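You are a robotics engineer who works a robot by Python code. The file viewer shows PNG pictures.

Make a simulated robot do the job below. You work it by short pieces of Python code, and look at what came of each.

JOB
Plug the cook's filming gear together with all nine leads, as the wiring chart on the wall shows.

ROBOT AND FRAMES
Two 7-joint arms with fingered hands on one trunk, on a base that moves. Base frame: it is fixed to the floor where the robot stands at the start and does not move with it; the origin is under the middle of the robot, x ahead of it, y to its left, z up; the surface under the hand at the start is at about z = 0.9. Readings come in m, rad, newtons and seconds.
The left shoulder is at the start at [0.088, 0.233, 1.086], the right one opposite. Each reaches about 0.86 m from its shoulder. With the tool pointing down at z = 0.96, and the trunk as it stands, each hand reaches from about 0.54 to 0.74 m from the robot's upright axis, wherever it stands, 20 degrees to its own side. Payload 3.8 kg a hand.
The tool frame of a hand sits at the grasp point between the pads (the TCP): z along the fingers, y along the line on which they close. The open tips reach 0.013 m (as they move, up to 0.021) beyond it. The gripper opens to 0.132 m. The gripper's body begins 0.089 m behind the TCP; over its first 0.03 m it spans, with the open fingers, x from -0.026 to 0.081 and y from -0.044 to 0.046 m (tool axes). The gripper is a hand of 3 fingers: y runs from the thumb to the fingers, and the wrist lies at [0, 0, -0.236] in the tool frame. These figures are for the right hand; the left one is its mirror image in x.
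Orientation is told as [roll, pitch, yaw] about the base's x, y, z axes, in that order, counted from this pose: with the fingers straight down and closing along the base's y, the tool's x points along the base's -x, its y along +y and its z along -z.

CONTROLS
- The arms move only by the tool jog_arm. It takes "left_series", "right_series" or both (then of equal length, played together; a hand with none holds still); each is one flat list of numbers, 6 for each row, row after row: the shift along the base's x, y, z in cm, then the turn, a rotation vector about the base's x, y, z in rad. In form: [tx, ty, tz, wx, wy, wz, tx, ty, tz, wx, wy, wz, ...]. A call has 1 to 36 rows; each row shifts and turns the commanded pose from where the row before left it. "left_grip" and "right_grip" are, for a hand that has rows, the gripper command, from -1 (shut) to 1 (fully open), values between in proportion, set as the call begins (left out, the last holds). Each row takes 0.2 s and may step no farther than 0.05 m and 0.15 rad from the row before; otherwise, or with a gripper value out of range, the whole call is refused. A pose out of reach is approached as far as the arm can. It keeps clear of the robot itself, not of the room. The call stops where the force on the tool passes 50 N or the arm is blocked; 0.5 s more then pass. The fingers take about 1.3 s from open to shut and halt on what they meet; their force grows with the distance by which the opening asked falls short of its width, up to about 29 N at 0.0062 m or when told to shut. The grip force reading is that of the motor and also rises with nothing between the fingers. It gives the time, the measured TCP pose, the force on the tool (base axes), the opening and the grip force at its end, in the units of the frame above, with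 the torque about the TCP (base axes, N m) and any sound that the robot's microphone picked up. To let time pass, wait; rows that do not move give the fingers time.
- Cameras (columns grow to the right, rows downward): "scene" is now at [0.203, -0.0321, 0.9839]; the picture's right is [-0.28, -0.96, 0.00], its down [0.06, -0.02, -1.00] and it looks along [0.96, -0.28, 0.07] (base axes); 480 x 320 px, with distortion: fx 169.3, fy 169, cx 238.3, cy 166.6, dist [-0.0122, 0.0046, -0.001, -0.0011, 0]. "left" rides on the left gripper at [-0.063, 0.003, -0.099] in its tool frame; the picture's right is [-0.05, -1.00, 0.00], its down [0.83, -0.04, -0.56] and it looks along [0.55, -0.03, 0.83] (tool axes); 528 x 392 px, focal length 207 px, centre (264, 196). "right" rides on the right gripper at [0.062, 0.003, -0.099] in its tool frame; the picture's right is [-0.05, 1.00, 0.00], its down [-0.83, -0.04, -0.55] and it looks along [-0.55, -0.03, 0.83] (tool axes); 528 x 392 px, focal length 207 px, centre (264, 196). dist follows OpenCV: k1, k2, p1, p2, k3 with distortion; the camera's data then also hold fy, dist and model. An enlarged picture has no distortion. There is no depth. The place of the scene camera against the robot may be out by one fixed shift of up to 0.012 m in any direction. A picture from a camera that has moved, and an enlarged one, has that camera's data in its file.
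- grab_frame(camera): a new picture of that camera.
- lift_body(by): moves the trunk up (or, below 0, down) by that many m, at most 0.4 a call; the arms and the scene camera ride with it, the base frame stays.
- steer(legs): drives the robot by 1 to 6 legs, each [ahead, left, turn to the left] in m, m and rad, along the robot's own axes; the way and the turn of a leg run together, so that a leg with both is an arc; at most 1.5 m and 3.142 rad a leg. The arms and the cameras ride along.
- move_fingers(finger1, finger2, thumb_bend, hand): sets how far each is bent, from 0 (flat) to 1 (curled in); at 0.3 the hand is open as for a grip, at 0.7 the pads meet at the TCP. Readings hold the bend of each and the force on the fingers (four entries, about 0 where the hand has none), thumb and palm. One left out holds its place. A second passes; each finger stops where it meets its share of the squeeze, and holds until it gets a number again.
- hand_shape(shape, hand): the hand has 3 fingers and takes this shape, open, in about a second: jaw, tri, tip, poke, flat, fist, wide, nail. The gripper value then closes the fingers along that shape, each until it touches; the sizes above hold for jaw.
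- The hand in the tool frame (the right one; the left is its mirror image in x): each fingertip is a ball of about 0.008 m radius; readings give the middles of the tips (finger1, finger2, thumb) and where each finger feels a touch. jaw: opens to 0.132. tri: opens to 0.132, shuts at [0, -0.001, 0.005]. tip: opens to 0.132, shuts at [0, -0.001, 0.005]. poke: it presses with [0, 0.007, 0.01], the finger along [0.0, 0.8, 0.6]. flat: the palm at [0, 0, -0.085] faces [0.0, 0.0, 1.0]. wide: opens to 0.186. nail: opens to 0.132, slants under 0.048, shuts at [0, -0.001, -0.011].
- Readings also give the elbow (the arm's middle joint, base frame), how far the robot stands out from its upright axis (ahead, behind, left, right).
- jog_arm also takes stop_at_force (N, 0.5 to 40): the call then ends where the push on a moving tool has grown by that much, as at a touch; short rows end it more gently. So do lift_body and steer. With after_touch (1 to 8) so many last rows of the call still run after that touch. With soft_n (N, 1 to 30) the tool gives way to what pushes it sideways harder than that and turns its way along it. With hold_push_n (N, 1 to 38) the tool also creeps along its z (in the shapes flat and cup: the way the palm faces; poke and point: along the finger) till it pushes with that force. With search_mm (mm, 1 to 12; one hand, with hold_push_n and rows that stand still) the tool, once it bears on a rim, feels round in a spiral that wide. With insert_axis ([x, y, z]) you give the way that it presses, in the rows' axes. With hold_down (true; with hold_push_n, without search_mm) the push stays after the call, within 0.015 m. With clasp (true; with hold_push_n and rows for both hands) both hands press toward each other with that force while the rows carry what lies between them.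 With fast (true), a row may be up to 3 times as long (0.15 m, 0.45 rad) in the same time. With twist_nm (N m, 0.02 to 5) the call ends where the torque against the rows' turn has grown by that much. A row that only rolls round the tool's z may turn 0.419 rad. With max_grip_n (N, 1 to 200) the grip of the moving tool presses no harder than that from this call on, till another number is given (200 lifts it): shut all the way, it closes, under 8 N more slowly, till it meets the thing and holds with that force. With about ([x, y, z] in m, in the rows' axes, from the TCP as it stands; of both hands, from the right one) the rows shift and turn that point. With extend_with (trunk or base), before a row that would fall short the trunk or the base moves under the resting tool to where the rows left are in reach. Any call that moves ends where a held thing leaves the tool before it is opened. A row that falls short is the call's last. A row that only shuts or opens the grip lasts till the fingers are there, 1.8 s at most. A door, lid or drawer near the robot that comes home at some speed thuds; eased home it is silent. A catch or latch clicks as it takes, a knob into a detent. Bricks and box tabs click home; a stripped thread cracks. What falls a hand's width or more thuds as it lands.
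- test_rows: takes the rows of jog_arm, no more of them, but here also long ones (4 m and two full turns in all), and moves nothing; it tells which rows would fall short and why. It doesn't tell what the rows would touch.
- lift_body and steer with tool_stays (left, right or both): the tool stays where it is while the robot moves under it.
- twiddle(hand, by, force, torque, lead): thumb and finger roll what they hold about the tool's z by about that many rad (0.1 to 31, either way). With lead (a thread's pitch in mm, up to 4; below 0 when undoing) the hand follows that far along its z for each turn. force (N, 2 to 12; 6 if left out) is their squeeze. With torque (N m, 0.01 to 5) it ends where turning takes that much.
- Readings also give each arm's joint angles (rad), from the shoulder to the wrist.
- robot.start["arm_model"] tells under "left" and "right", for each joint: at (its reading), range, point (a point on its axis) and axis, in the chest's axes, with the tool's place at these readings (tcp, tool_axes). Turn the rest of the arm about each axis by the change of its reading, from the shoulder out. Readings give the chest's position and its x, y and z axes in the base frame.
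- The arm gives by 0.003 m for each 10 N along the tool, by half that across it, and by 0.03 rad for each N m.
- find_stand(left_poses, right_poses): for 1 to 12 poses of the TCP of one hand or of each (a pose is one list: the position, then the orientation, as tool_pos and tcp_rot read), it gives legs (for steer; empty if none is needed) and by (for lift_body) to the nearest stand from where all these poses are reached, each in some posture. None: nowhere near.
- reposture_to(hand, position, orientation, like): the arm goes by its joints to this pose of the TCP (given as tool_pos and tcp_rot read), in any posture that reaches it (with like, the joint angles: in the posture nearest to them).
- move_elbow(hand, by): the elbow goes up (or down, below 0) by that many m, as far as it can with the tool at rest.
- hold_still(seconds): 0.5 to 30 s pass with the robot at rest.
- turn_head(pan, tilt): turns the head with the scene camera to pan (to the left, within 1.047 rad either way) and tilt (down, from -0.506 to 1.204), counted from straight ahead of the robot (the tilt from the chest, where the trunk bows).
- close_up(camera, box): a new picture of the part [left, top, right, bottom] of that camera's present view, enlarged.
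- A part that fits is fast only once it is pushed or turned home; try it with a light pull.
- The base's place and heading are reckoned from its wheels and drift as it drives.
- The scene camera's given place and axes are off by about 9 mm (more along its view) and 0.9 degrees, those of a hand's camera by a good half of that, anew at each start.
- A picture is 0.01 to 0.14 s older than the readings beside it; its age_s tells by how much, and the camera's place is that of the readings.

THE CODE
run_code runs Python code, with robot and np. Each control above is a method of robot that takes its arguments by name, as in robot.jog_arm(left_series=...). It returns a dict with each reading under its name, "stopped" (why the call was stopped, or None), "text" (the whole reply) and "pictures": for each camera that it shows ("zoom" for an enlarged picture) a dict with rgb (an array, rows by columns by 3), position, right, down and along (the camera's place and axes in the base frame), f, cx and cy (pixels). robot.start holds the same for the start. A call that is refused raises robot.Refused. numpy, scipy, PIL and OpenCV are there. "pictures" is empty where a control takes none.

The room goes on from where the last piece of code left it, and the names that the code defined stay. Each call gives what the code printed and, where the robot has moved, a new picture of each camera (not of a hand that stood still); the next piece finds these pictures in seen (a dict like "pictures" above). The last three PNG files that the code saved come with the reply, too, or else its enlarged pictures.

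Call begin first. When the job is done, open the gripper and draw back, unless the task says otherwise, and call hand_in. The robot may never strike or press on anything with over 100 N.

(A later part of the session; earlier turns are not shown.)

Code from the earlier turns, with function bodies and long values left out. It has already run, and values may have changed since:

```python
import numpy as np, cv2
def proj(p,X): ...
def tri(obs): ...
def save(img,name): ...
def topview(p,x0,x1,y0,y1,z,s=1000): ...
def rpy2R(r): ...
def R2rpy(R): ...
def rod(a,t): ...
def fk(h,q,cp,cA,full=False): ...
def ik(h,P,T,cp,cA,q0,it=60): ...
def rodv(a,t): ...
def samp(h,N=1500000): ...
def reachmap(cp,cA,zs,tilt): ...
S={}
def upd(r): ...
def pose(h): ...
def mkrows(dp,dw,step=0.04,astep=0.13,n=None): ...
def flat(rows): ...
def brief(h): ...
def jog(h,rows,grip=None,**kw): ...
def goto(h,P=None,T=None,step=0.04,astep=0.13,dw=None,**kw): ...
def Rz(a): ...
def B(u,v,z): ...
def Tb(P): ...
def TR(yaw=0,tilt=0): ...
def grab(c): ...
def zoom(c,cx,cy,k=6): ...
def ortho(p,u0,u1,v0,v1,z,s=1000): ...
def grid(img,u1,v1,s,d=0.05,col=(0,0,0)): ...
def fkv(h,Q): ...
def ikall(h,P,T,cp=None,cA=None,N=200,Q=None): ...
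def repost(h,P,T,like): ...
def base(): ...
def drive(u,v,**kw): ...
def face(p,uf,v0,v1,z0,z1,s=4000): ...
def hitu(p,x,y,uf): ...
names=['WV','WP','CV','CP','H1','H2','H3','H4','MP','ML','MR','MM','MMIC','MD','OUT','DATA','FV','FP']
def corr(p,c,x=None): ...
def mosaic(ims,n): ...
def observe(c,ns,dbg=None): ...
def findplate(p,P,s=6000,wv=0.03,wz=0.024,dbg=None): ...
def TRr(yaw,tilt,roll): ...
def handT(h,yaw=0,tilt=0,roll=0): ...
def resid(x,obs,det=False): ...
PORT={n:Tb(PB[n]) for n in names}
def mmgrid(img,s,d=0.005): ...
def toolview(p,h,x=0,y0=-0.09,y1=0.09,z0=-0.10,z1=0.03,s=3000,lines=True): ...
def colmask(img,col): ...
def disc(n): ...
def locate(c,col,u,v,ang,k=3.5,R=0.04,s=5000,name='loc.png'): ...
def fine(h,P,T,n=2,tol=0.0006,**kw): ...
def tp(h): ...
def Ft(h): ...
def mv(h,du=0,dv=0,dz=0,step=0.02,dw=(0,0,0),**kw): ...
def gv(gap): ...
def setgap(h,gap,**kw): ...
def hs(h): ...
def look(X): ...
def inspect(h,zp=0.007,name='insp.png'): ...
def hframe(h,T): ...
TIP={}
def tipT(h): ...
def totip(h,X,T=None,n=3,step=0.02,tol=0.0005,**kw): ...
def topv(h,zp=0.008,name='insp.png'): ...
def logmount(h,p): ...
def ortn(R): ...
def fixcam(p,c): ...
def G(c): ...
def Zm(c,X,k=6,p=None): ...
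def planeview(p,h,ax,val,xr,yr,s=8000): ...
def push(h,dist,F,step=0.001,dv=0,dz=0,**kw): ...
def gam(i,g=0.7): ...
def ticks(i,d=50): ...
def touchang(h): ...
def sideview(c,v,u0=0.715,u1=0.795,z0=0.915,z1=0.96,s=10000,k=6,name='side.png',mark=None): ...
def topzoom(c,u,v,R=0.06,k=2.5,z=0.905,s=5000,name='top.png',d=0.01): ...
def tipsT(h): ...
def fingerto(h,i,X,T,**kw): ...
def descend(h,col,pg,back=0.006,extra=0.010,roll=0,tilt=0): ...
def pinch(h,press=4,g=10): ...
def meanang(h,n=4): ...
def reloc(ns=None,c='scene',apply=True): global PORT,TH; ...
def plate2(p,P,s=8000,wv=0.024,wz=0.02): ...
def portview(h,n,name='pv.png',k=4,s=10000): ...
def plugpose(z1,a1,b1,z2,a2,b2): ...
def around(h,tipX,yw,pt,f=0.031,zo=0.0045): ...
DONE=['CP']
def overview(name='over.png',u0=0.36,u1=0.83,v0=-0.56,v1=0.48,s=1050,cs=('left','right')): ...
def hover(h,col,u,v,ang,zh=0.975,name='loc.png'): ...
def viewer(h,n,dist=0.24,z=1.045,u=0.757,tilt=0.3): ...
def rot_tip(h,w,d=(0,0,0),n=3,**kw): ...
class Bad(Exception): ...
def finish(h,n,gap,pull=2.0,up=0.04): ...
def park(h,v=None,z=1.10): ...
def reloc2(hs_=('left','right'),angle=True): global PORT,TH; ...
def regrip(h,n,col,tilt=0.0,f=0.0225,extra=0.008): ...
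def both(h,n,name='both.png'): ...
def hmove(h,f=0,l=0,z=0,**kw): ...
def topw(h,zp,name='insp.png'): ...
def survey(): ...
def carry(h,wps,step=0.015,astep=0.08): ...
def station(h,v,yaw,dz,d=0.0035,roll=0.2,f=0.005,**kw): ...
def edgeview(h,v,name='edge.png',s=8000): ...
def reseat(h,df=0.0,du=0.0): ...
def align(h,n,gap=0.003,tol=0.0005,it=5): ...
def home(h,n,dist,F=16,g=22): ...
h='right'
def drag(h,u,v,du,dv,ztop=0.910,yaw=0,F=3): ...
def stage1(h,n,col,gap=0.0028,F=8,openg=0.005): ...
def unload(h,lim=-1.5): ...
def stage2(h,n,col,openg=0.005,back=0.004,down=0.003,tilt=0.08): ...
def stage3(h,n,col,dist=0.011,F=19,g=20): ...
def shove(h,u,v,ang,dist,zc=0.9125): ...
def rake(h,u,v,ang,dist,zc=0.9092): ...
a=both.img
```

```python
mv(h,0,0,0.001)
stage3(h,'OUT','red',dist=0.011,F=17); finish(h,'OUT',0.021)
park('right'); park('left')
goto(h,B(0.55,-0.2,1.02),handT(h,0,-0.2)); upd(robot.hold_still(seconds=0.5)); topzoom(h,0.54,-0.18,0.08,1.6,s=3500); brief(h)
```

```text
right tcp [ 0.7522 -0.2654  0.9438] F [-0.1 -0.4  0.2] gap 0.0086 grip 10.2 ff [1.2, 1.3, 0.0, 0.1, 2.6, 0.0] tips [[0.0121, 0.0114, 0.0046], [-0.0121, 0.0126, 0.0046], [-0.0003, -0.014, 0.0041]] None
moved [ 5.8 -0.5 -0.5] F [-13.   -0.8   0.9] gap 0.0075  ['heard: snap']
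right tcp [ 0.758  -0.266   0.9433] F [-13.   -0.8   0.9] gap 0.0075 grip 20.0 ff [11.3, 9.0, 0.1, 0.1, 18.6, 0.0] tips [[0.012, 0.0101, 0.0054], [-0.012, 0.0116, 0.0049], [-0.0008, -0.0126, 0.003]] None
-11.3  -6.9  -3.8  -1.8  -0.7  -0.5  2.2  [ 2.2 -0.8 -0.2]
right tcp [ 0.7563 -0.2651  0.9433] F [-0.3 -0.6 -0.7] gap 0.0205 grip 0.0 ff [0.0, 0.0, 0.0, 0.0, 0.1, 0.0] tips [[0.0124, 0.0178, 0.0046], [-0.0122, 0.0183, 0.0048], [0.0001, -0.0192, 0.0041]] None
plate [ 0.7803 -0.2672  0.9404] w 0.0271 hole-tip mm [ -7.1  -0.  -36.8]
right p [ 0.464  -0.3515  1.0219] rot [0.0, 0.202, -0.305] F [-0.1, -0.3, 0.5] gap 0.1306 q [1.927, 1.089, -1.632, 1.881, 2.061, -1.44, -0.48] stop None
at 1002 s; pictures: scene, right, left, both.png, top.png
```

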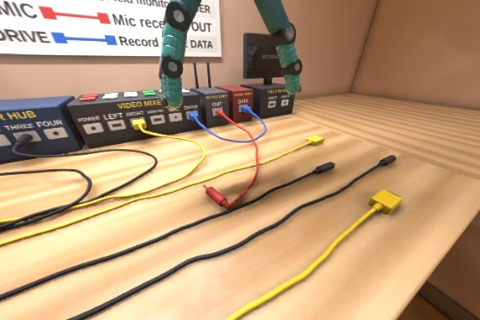

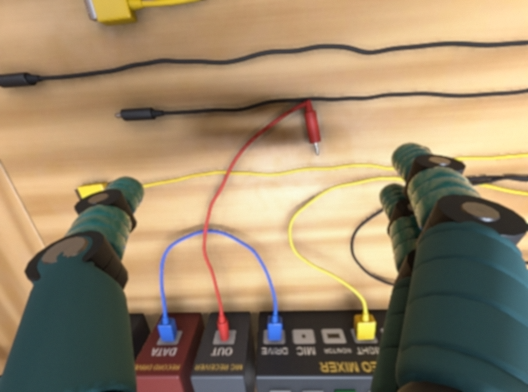

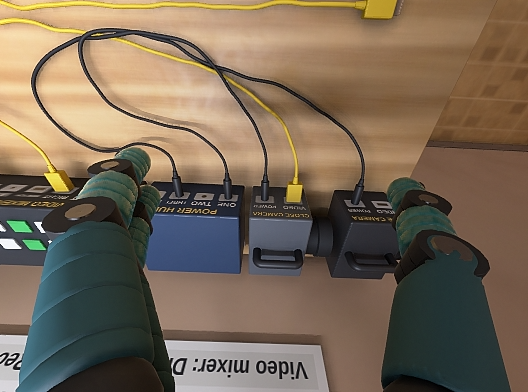

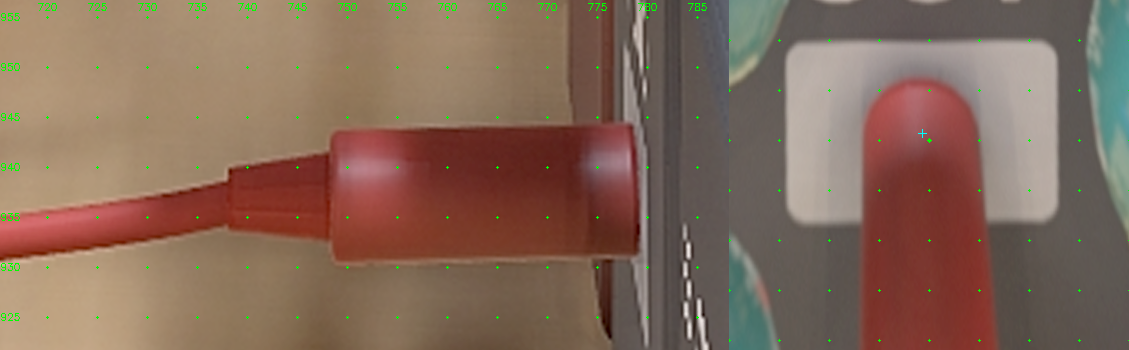

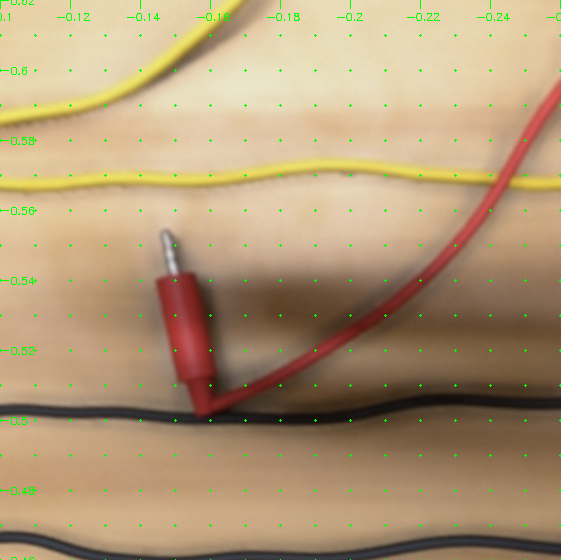

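```python
pg=hover(h,'red',0.527,-0.153,0.2); brief(h)
descend(h,'red',pg,back=0.0035,extra=0.006); topv(h,0.008)
```

```text
plug [ 0.5264 -0.1527  0.2187] size 0.0353 0.0116
right p [ 0.4461 -0.3002  0.9745] rot [0.002, 0.0, -0.098] F [0.4, -0.2, -0.4] gap 0.1306 q [1.901, 1.019, -1.658, 2.155, 1.761, -1.23, -0.316] stop None
touch z 0.9175 True err [-0.0031  0.0017]
right tcp [ 0.5196 -0.1503  0.9175] F [ 0.5 -0.2  1. ] gap 0.0173 grip 0.0 ff [0.0, 0.0, 0.1, 0.1, 0.1, 0.0] tips [[0.0122, 0.0163, 0.0047], [-0.0117, 0.0169, 0.0056], [0.0002, -0.0178, 0.0045]] stopped in row 9 (right hand): the force on the tool changed by as much as was asked; the commanded pose now lies on the row's line, as far along as the tool got
at 1012 s; pictures: scene, right, loc.png, insp.png
```

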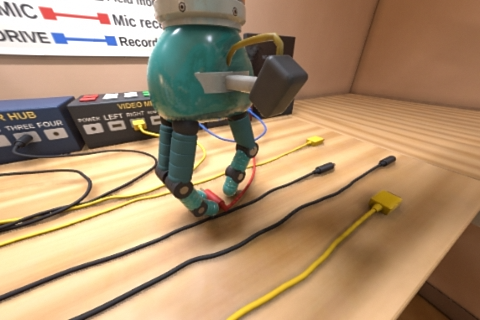

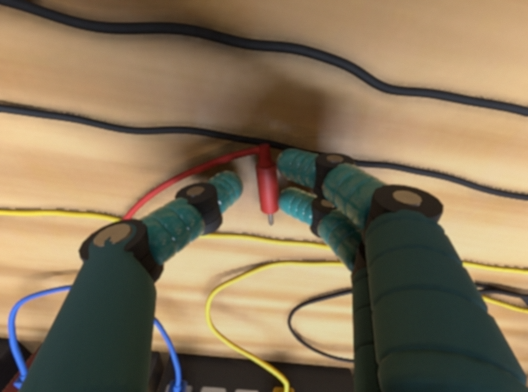

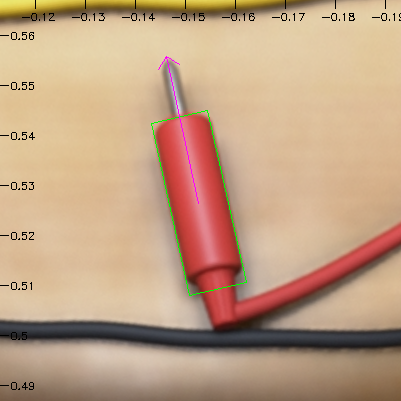

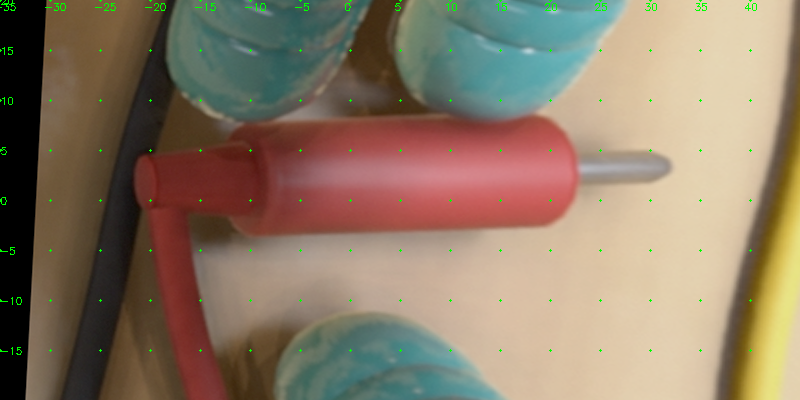

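```python
mv(h,dz=0.004); hmove(h,0.003,0.0035,0)
r=jog(h,mkrows([0,0,-0.012],[0,0,0],step=0.0015),stop_at_force=2.5); hs(h); a=topv(h,0.008)
if tp(h)[2]>0.9162: raise Bad('stands on something')
pinch(h,4,10)
mv(h,dz=0.025,step=0.008); print(meanang(h,2)); hs(h); b=topv(h,0.008); save(np.vstack([a,b]),'insp.png')
```

```text
right tcp [ 0.5211 -0.1442  0.9158] F [-0.1  1.   2. ] gap 0.0172 grip 0.0 ff [0.1, 0.0, 0.0, 0.0, 0.0, 0.0] tips [[0.0118, 0.017, 0.0049], [-0.0117, 0.0169, 0.0056], [0.0002, -0.0178, 0.0045]] stopped in row 6 (right hand): the force on the tool changed by as much as was asked; the commanded pose now lies on the row's line, as far along as the tool got
pressed [ 0.5213 -0.1442  0.9156] [-1.4  0.5  3.6]
right tcp [ 0.5215 -0.1443  0.9161] F [-1.2  2.3  6. ] gap 0.0046 grip 4.9 ff [2.0, 2.4, 0.0, 0.1, 4.1, 0.1] tips [[0.0116, 0.0146, 0.0061], [-0.012, 0.0102, 0.0059], [-0.0003, -0.0105, 0.0043]] None
[12.0, 23.0, 26.0]
[20. 23. 30.]
right tcp [ 0.5221 -0.1457  0.939 ] F [-0.5 -0.5 -0.3] gap 0.0042 grip 4.7 ff [2.2, 2.1, 0.0, 0.0, 4.3, 0.0] tips [[0.0123, 0.0132, 0.006], [-0.012, 0.0102, 0.0059], [-0.0003, -0.0105, 0.0043]] None
at 1019 s; pictures: scene, right, insp.png
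```

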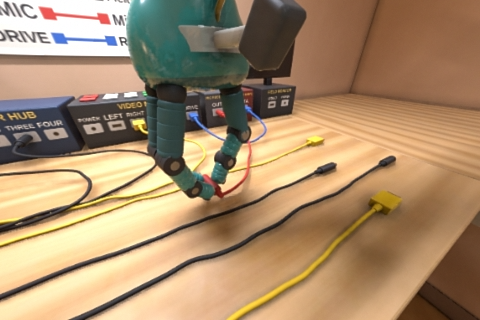

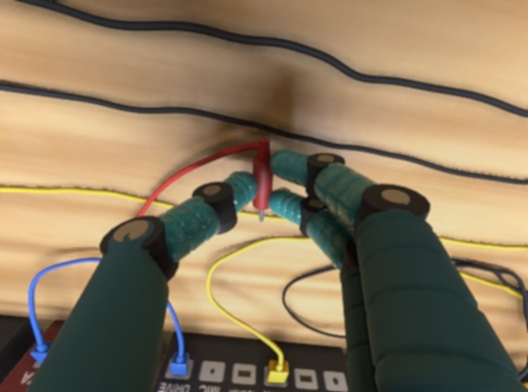

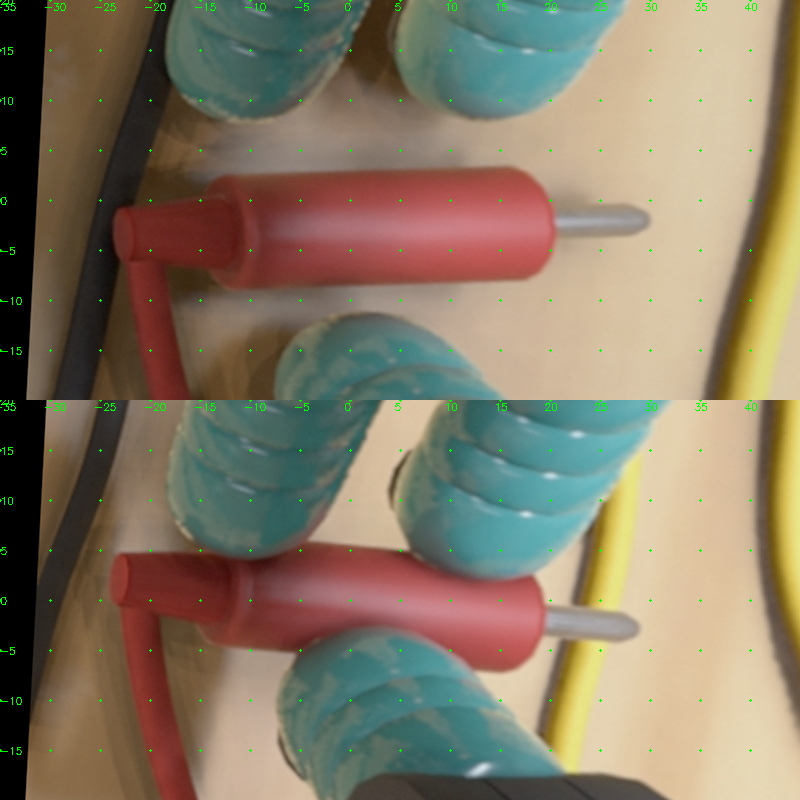

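```python
goto(h,B(0.535,-0.143,0.925),handT(h,0.22),step=0.008)
r=jog(h,mkrows([0,0,-0.012],[0,0,0],step=0.0015),stop_at_force=2.0); hs(h)
setgap(h,0.017,max_grip_n=10); a=topv(h,0.008); hs(h)
```

```text
right tcp [ 0.5359 -0.1442  0.9172] F [ 0.2 -0.3  1.7] gap 0.0041 grip 5.2 ff [2.2, 2.3, 0.0, 0.1, 4.7, 0.0] tips [[0.0123, 0.0132, 0.006], [-0.012, 0.0102, 0.0059], [-0.0003, -0.0105, 0.0043]] stopped in row 8 (right hand): the force on the tool changed by as much as was asked; the commanded pose now lies on the row's line, as far along as the tool got
right tcp [ 0.5358 -0.1442  0.9168] F [-0.1  1.  -0.4] gap 0.0164 grip 0.0 ff [0.1, 0.0, 0.0, 0.0, 0.0, 0.0] tips [[0.0117, 0.0168, 0.0044], [-0.0119, 0.017, 0.0048], [0.0002, -0.0177, 0.0048]] None
at 1024 s; pictures: scene, right, insp.png
```

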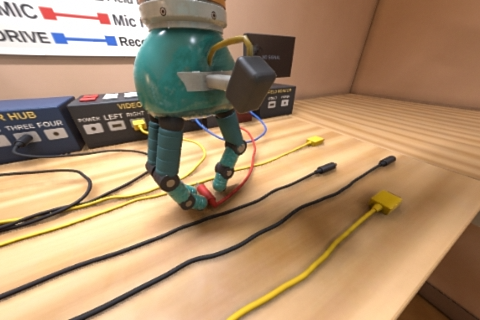

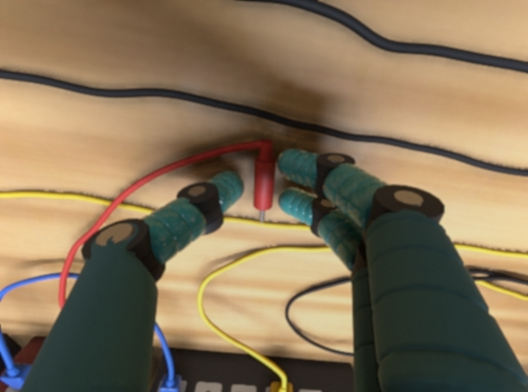

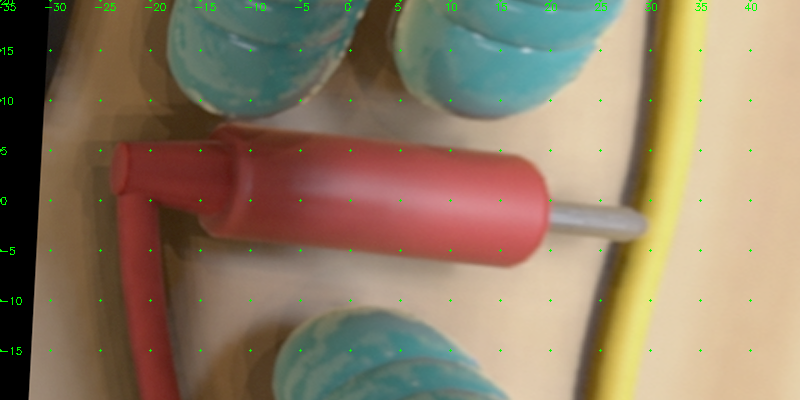

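```python
Hf=hframe(h,pose(h)[1]); jog(h,mkrows(Hf@np.array([-0.001,0.0015,0]),[0,0,-0.08],n=3))
r=jog(h,mkrows([0,0,-0.007],[0,0,0],step=0.001),stop_at_force=2.5); hs(h)
pinch(h,4,10)
mv(h,dz=0.025,step=0.008); print(meanang(h,3)); hs(h); b=topv(h,0.008)
```

```text
right tcp [ 0.5336 -0.1434  0.9141] F [ 0.5 -0.2  0.5] gap 0.0187 grip 0.1 ff [0.1, 0.1, 0.1, 0.0, 0.0, 0.1] tips [[0.0117, 0.0168, 0.0044], [-0.0119, 0.017, 0.0048], [0.0, -0.0177, 0.0034]] stopped in row 4 (right hand): the force on the tool changed by as much as was asked; the commanded pose now lies on the row's line, as far along as the tool got
pressed [ 0.5332 -0.1423  0.9136] [0.5 1.1 4.7]
right tcp [ 0.533  -0.1423  0.9131] F [0.9 0.8 4.7] gap 0.0136 grip 10.4 ff [5.1, 2.9, 0.0, 0.1, 6.7, 0.0] tips [[0.0121, 0.0112, 0.0041], [-0.0116, 0.0123, 0.0038], [-0.0002, -0.0122, 0.0014]] None
[51.0, 16.0, 36.0]
[20. 22. 16.]
right tcp [ 0.5347 -0.1433  0.9359] F [-0.4  0.6 -0.5] gap 0.0128 grip 10.0 ff [2.7, 2.4, 0.0, 0.0, 5.3, 0.1] tips [[0.0119, 0.0112, 0.004], [-0.0116, 0.0123, 0.0038], [0.0, -0.0117, 0.0034]] None
at 1031 s; pictures: scene, right, insp.png
```

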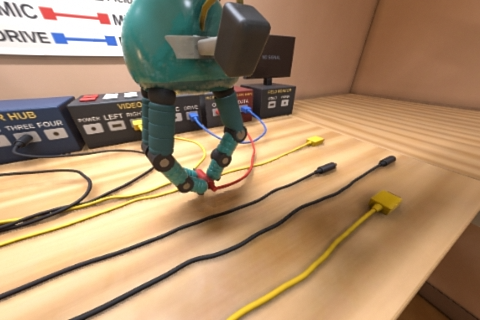

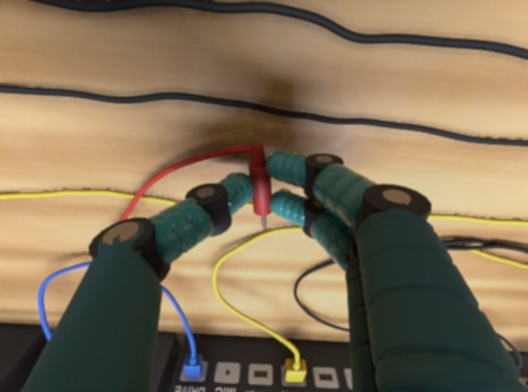

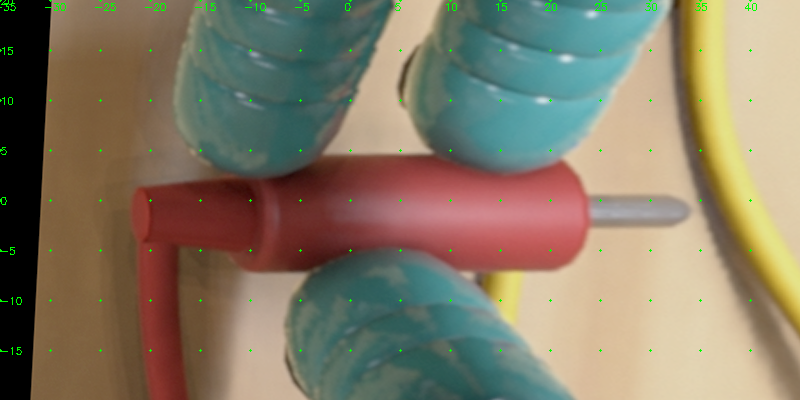

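```python
TIP[h]=dict(o=np.array([0.033,-0.001,0.0078]),T=handT(h,0.0,0.0))
carry(h,[(0.60,-0.15,0.965,0.1),(0.68,-0.16,0.97,0.0)])
totip(h,PORT['MMIC']+[-0.025,0,0.012],n=1,step=0.01,astep=0.08)
viewer('left','MMIC',0.25)
totip(h,PORT['MMIC']+[-0.007,0.001,0],n=2,stop_at_force=2.5); print(meanang(h,2)); hs(h); d=both(h,'MMIC')
```

```text
at [ 0.599 -0.152  0.964] F [-0.2 -0.5  0.6] gap 0.0128 [20.0, 20.0, 12.0]
at [ 0.678 -0.159  0.972] F [-0.8  0.6  0.5] gap 0.0128 [28.0, 15.0, 21.0]
[16. 20. 24.]
right tcp [ 0.7421 -0.1627  0.9457] F [ 0.4 -0.6  0.3] gap 0.0119 grip 9.9 ff [3.3, 2.2, 0.0, 0.0, 5.4, 0.1] tips [[0.0119, 0.0112, 0.004], [-0.0116, 0.0123, 0.0038], [0.0007, -0.0124, 0.002]] None
plate [ 0.7803 -0.1638  0.9402] w 0.0272 hole-tip mm [ 5.3 -0.2  1.5]
at 1043 s; pictures: scene, right, left, both.png
```

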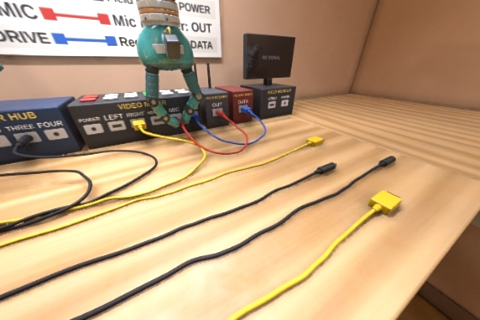

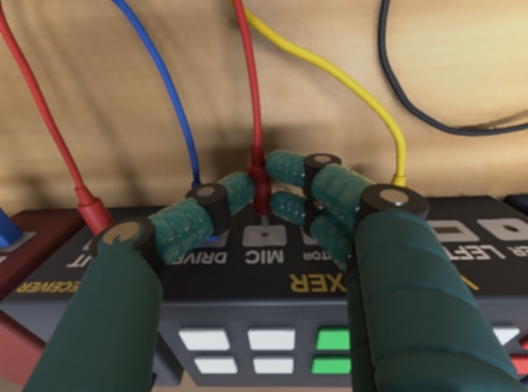

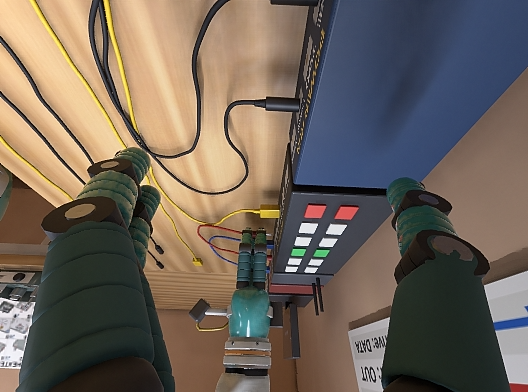

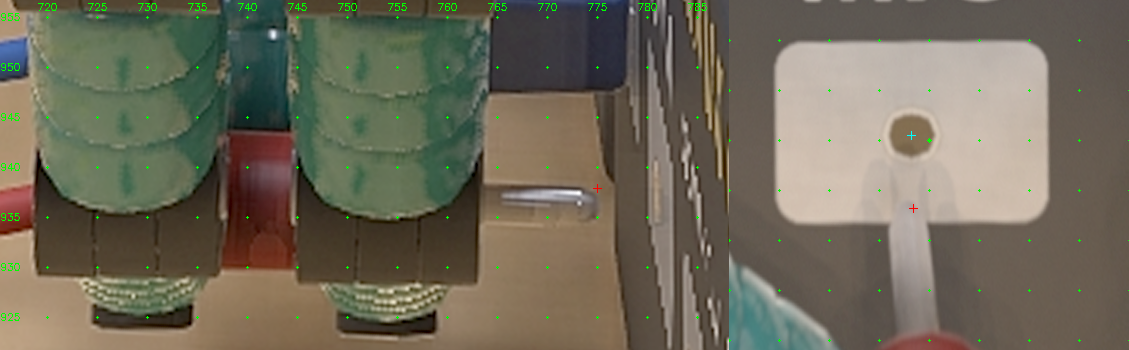

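```python
TIP[h]['o']=np.array([0.0327,-0.0006,0.0078])
align(h,'MMIC',0.0025,tol=0.0005,it=6); both(h,'MMIC',None); a=both.img
r=push(h,0.0095,3); both(h,'MMIC',None); save(np.vstack([a,both.img]),'both.png'); print(meanang(h,2)); hs(h)
```

```text
plate [ 0.7803 -0.1638  0.9402] w 0.0272 hole-tip mm [ 5.6 -0.5  1.5]
plate [ 0.7803 -0.1637  0.9401] w 0.0272 hole-tip mm [ 2.7 -0.1  0.4]
plate [ 0.7803 -0.1637  0.9401] w 0.0272 hole-tip mm [ 2.7 -0.1  0.4]
moved [6.5 1.2 1.3] F [-0.9 -0.3  0.6] gap 0.0118 stopped in row 10 (right hand): the force on the tool change []
plate [ 0.7803 -0.164   0.94  ] w 0.0274 hole-tip mm [-4.1 -1.3 -0.5]
[18. 26. 18.]
right tcp [ 0.752  -0.1619  0.9481] F [ 0.8 -1.2 -0.3] gap 0.0118 grip 9.9 ff [3.7, 2.7, 0.0, 0.1, 6.7, 0.0] tips [[0.0119, 0.0112, 0.004], [-0.0132, 0.0103, 0.0037], [-0.0003, -0.0118, 0.0029]] None
at 1049 s; pictures: scene, right, both.png
```

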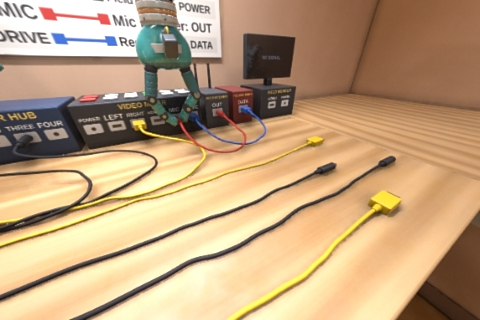

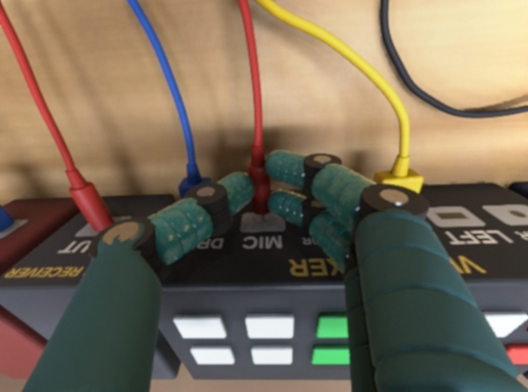

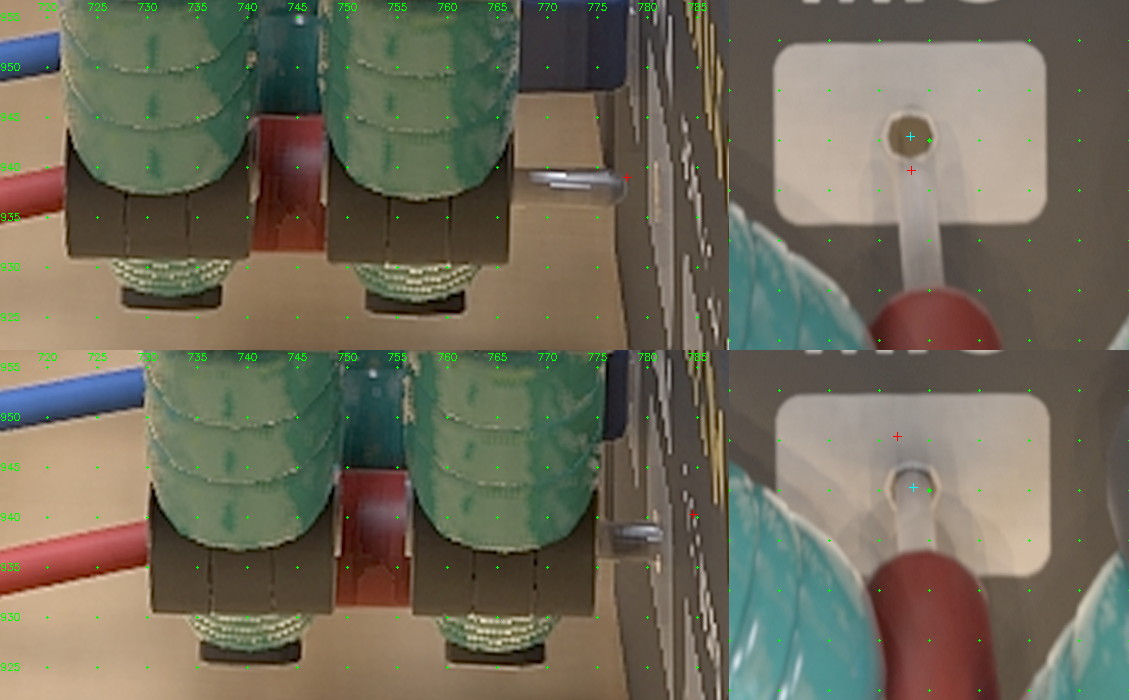

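```python
import inspect as _ins, time
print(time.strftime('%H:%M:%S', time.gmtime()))
names=[k for k,v in globals().items() if callable(v) and getattr(v,'__module__',None) in (None,'__main__',globals().get('__name__')) and hasattr(v,'__code__')]
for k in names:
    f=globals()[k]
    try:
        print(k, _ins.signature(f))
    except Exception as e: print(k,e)
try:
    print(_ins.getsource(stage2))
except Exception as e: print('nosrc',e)
print(DONE)
brief()
```

```text
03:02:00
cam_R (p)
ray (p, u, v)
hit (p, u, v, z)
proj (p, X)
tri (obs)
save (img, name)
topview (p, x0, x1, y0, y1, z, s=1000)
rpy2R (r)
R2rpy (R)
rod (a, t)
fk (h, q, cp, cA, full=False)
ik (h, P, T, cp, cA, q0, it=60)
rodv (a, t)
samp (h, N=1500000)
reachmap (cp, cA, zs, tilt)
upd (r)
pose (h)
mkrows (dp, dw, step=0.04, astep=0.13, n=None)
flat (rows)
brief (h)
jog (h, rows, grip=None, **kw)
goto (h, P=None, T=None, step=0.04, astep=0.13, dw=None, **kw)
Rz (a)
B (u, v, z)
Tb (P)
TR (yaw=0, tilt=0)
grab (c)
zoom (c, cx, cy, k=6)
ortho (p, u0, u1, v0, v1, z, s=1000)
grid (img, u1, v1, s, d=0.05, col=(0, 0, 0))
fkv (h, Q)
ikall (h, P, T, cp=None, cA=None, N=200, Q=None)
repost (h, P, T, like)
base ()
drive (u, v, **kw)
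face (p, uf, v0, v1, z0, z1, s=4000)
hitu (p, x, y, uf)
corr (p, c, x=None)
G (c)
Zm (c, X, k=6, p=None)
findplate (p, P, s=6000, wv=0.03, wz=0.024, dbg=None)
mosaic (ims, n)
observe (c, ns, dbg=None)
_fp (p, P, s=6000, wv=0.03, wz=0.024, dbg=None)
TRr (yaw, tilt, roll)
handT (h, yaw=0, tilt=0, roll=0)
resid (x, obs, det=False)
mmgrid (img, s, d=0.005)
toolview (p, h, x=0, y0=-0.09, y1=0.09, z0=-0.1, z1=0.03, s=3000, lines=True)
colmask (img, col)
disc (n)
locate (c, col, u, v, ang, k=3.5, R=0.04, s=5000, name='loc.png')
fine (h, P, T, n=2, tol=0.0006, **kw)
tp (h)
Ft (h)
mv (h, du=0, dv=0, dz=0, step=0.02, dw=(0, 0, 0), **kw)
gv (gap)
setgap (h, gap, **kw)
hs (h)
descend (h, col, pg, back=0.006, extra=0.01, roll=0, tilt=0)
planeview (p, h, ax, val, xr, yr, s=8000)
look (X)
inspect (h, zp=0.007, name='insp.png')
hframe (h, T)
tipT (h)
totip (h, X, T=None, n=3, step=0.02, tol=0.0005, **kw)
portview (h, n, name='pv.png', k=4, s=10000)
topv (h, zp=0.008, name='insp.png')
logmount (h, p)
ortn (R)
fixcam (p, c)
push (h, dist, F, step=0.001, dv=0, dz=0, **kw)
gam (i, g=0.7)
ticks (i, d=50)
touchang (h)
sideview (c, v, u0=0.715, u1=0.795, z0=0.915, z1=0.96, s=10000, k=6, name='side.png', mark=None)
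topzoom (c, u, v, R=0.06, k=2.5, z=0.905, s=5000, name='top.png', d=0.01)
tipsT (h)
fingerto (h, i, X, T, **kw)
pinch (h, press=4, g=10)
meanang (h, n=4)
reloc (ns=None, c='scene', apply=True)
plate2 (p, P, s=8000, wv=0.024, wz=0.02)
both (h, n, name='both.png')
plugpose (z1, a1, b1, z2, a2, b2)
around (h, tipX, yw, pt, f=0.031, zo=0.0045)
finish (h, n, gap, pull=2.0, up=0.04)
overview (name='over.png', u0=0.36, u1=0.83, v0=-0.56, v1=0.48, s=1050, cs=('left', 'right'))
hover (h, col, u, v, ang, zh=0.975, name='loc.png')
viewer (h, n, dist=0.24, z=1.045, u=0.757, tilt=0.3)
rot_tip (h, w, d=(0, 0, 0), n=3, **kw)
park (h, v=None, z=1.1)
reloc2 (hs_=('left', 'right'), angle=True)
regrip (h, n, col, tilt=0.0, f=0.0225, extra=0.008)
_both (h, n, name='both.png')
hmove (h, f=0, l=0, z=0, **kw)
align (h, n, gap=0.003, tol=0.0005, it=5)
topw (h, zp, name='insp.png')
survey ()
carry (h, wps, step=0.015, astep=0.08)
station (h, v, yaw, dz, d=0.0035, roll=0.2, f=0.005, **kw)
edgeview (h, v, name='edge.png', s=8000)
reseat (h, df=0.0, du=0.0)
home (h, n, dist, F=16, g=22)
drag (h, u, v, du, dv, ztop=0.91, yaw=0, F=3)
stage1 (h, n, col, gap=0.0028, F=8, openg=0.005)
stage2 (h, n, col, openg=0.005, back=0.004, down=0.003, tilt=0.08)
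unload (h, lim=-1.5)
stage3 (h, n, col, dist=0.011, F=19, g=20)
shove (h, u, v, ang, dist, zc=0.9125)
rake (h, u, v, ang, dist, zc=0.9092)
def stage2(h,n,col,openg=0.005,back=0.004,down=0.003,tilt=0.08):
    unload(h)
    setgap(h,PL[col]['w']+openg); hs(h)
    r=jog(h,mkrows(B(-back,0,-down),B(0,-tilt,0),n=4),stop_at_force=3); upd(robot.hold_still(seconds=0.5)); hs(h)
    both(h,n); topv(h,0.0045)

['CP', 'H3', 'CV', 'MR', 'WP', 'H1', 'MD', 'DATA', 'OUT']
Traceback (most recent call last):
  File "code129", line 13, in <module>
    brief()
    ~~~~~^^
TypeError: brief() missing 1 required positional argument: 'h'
at 1049 s; pictures: none, as the robot has not moved
```

```python
h='right'
hs(h)
jog(h,[[0]*6],grip=-1,max_grip_n=18); r=push(h,0.010,10); hs(h); print(touchang(h)); both(h,'MMIC')
```

```text
right tcp [ 0.752  -0.1619  0.9481] F [ 0.8 -1.2 -0.3] gap 0.0118 grip 9.9 ff [3.7, 2.7, 0.0, 0.1, 6.7, 0.0] tips [[0.0119, 0.0112, 0.004], [-0.0132, 0.0103, 0.0037], [-0.0003, -0.0118, 0.0029]] None
moved [9.2 0.2 1. ] F [-4.8 -0.3  3.3] gap 0.0048  []
right tcp [ 0.7611 -0.1617  0.9492] F [-4.8 -0.3  3.3] gap 0.0048 grip 5.1 ff [0.3, 3.1, 0.1, 0.0, 2.9, 0.0] tips [[0.0119, 0.0062, 0.0041], [-0.0125, 0.0078, 0.0045], [0.0001, -0.0068, 0.0002]] None
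[None, -48.0, 67.0]
no plate; map-tip mm [-13.5  -3.6  -1.5]
at 1051 s; pictures: scene, right, both.png
```

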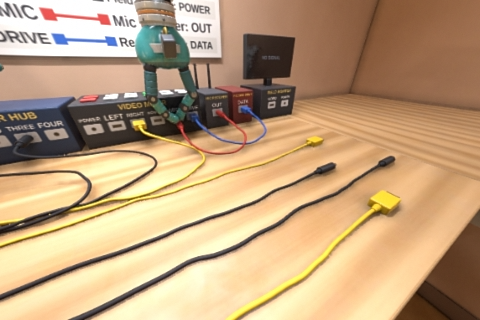

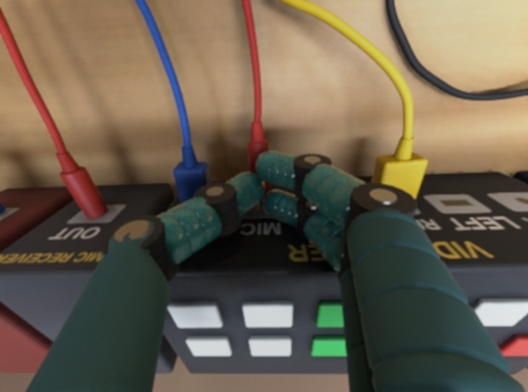

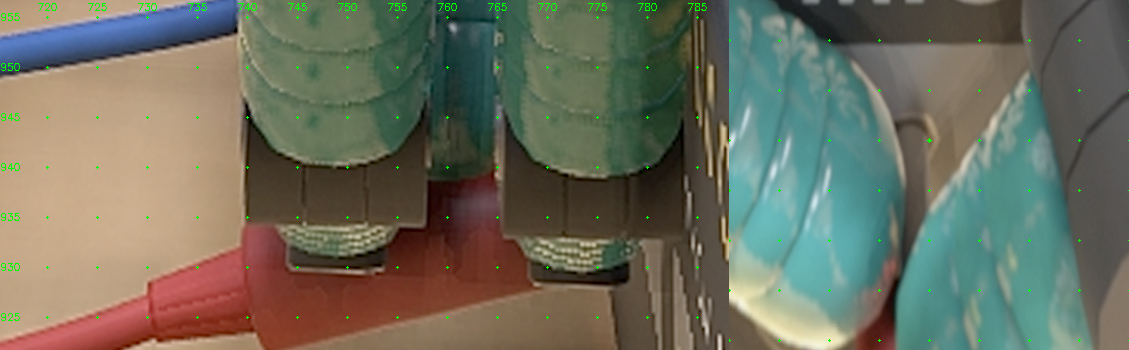

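```python
jog(h,mkrows(B(-0.003,0,0.003),[0,0,0],n=2)); hs(h)
setgap(h,0.022,max_grip_n=10); hs(h)
r=jog(h,mkrows(B(-0.012,0,0.03),[0,0,0],step=0.004),stop_at_force=3); upd(robot.hold_still(seconds=0.5)); hs(h)
both(h,'MMIC')
z1=Zm('left',B(0.765,PORT['MMIC'][1],0.935),6); z2=Zm('right',B(0.765,PORT['MMIC'][1],0.935),4)
save(np.hstack([ticks(gam(z1['rgb'])),ticks(gam(z2['rgb']))]),'zz.png')
```

```text
right tcp [ 0.7598 -0.1629  0.9519] F [-0.7  0.8  0.1] gap 0.0046 grip 5.5 ff [0.2, 1.2, 0.0, 0.0, 0.2, 0.0] tips [[0.0119, 0.0062, 0.0041], [-0.0125, 0.0078, 0.0045], [0.0001, -0.0068, 0.0002]] None
right tcp [ 0.7598 -0.1631  0.952 ] F [-0.7  0.9  0.3] gap 0.0231 grip 0.0 ff [0.0, 0.3, 0.0, 0.0, 0.3, 0.1] tips [[0.0121, 0.0185, 0.0053], [-0.0119, 0.0224, 0.006], [-0.0009, -0.02, 0.0037]] None
right tcp [ 0.7484 -0.1625  0.9805] F [-1.4  0.3  0.7] gap 0.0226 grip 0.0 ff [0.0, 0.1, 0.0, 0.0, 0.0, 0.1] tips [[0.0121, 0.0185, 0.0053], [-0.0112, 0.02, 0.0049], [-0.0009, -0.02, 0.0037]] None
plate [ 0.7803 -0.164   0.9409] w 0.0272 hole-tip mm [ -1.1  -1.5 -32.4]
at 1056 s; pictures: scene, right, both.png, zz.png
```

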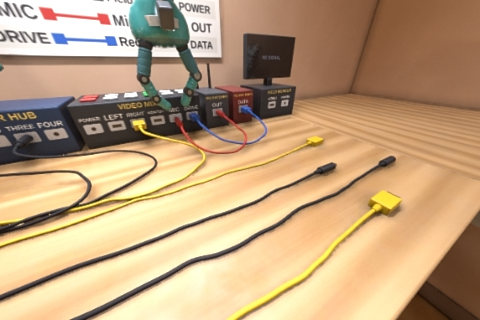

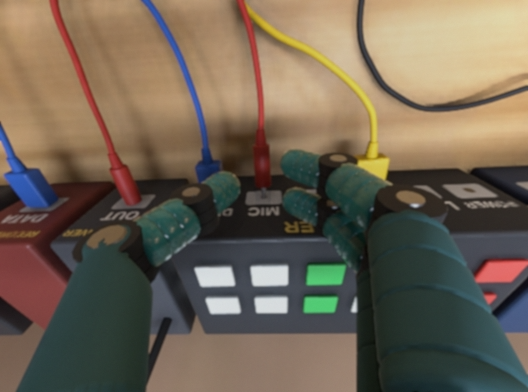

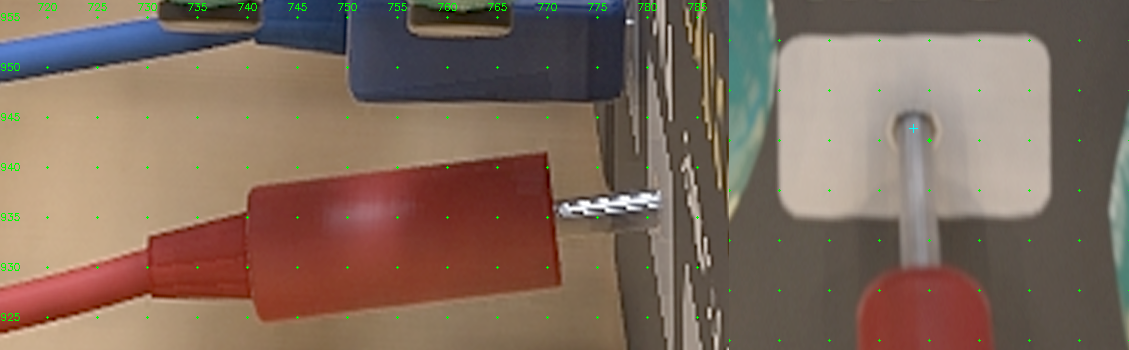

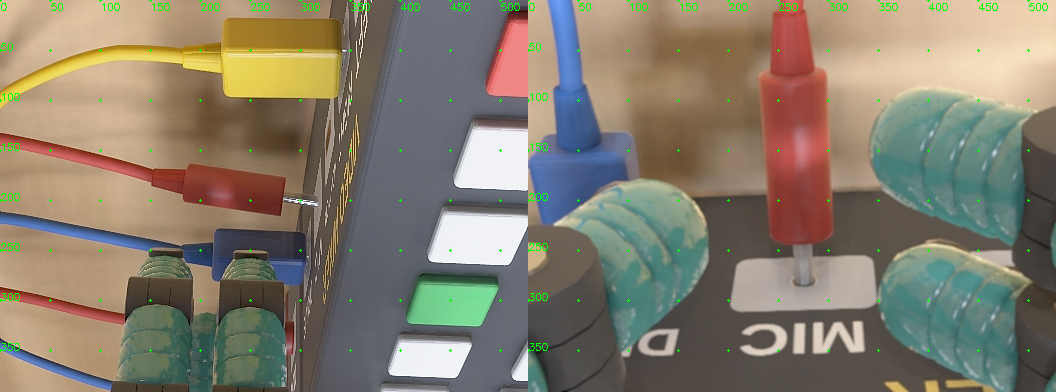

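```python
A,yw,pt=plugpose(z1,(317,204),(153,177),z2,(276,283),(261,13))
A2,yw2,pt2=plugpose(z1,(283,198),(184,182),z2,(273,232),(265,76))
print(PORT['MMIC'])
```

```text
[ 0.7817 -0.164   0.9384] [ 0.7314 -0.1641  0.9313] L 0.050776032675732254 yaw 0.0019913123727171226 pitch 0.1397705983172407 [array([1.8, 1.4]), array([ 0.7, -3.4])] [array([2.3, 1. ]), array([ 0.8, -4.7])]
[ 0.7712 -0.1641  0.9367] [ 0.7414 -0.1638  0.9329] L 0.03010487254181481 yaw -0.007337551094426424 pitch 0.12446414992171137 [array([1.6, 1.2]), array([ 0.6, -3.1])] [array([3.4, 1.7]), array([ 1.3, -6.9])]
[ 0.7803 -0.1656  0.9397]
at 1056 s; pictures: none, as the robot has not moved
```

```python
setgap(h,0.019,max_grip_n=10)
around(h,np.array([0.7703,-0.1641,0.9377]),0.0,0.13,f=0.020,zo=0.0045)
both(h,'MMIC'); topv(h,0.0045)
```

```text
[ 0.3702 -0.1636  0.4511]
right tcp [ 0.7503 -0.1628  0.94  ] F [0.3 1.5 0.8] gap 0.0181 grip 0.0 ff [0.1, 0.0, 0.0, 0.1, 1.6, 0.0] tips [[0.0123, 0.0172, 0.0058], [-0.0114, 0.0173, 0.0062], [-0.0002, -0.0181, 0.0035]] None
plate [ 0.7803 -0.1648  0.9413] w 0.0271 hole-tip mm [10.5 -0.2  2.8]
at 1061 s; pictures: scene, right, both.png, insp.png
```

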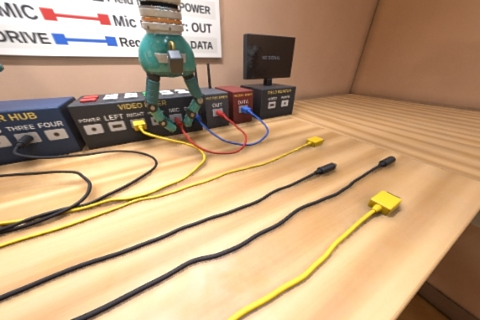

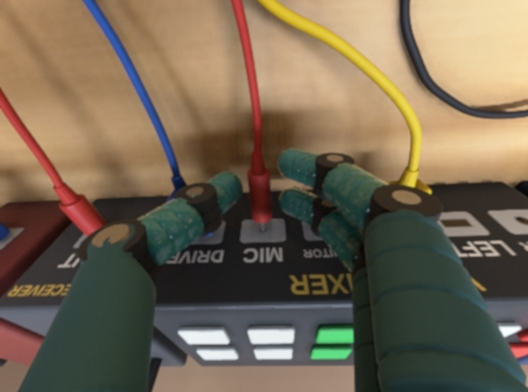

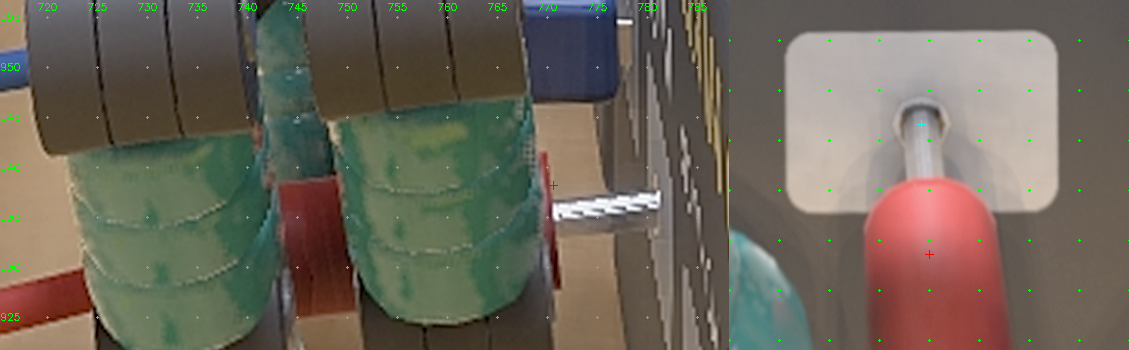

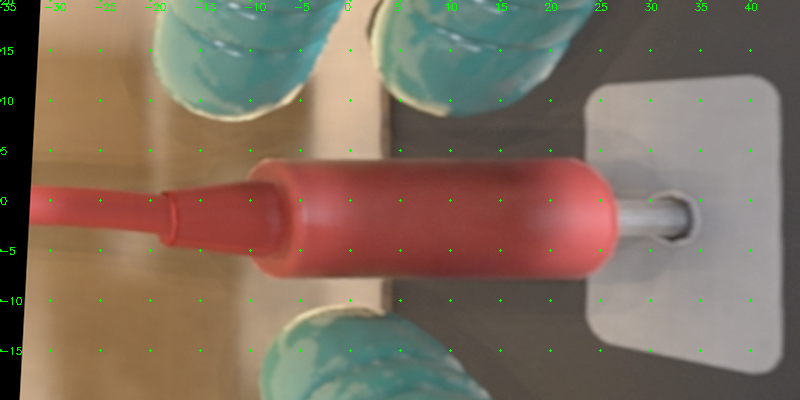

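```python
mv(h,0,0.0003,-0.0008)
r=jog(h,[[0]*6],grip=-1,max_grip_n=10); hs(h); print(meanang(h,4)); both(h,'MMIC'); topv(h,0.0045)
```

```text
right tcp [ 0.7483 -0.1613  0.9384] F [-0.4  0.4 -0.7] gap 0.0066 grip 9.7 ff [4.2, 5.2, 0.0, 0.0, 8.6, 0.0] tips [[0.0122, 0.0087, 0.0053], [-0.0122, 0.01, 0.0066], [-0.0005, -0.0123, 0.003]] None
[-34. -16. -10.]
plate [ 0.7803 -0.1637  0.9408] w 0.0271 hole-tip mm [11.4 -0.8  4.2]
at 1065 s; pictures: scene, right, both.png, insp.png
```

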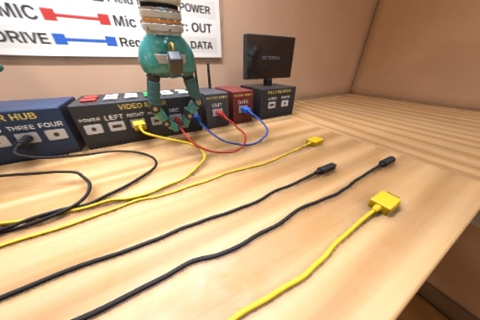

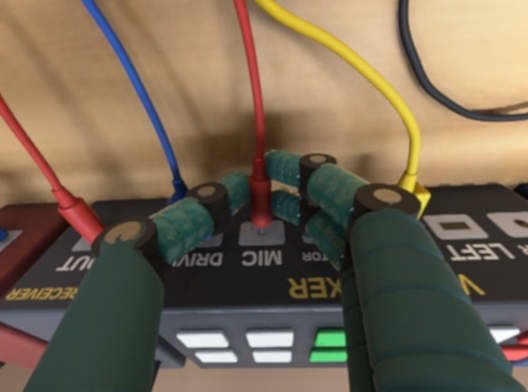

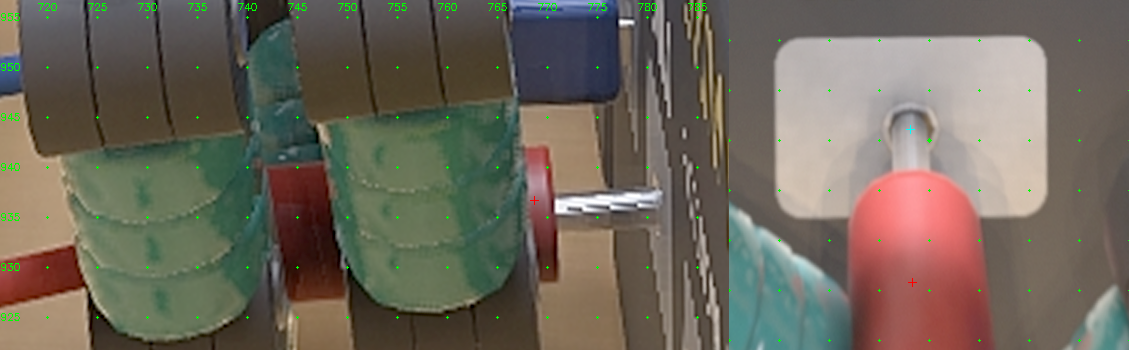

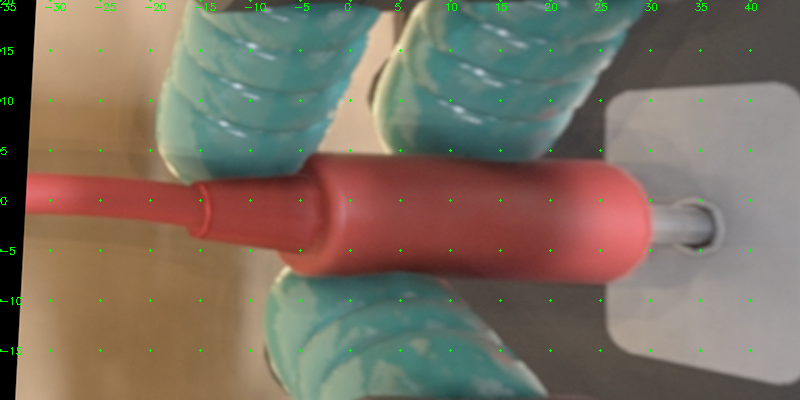

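```python
TIP[h]=dict(o=np.array([0.033,-0.002,0.0035]),T=handT(h,0,0.06))
rot_tip(h,(0,0.07,0),d=(0.0005,0,0.0)); upd(robot.hold_still(seconds=0.5)); hs(h)
both(h,'MMIC',None); a=both.img
r=push(h,0.006,8); hs(h); print(touchang(h)); both(h,'MMIC',None); save(np.vstack([a,both.img]),'both.png')
```

```text
right tcp [ 0.7474 -0.1621  0.9399] F [-1.8  1.7 -0.6] gap 0.006 grip 10.4 ff [4.2, 5.8, 0.0, 0.0, 8.1, 0.0] tips [[0.0122, 0.0087, 0.0053], [-0.0117, 0.0107, 0.0054], [-0.0005, -0.0123, 0.003]] None
plate [ 0.7803 -0.1637  0.9398] w 0.0274 hole-tip mm [-1.   0.5  1.5]
moved [ 4.9 -0.9  0.8] F [-5.6  1.7 -0.6] gap 0.0061  []
right tcp [ 0.7523 -0.163   0.9407] F [-5.6  1.7 -0.6] gap 0.0061 grip 10.0 ff [4.9, 5.9, 0.0, 0.0, 7.9, 0.0] tips [[0.0122, 0.0087, 0.0053], [-0.0117, 0.0107, 0.0054], [-0.0005, -0.0123, 0.003]] None
[-23.0, -19.0, -18.0]
plate [ 0.7803 -0.164   0.9395] w 0.0274 hole-tip mm [-5.2  1.1  0.7]
at 1069 s; pictures: scene, right, both.png
```

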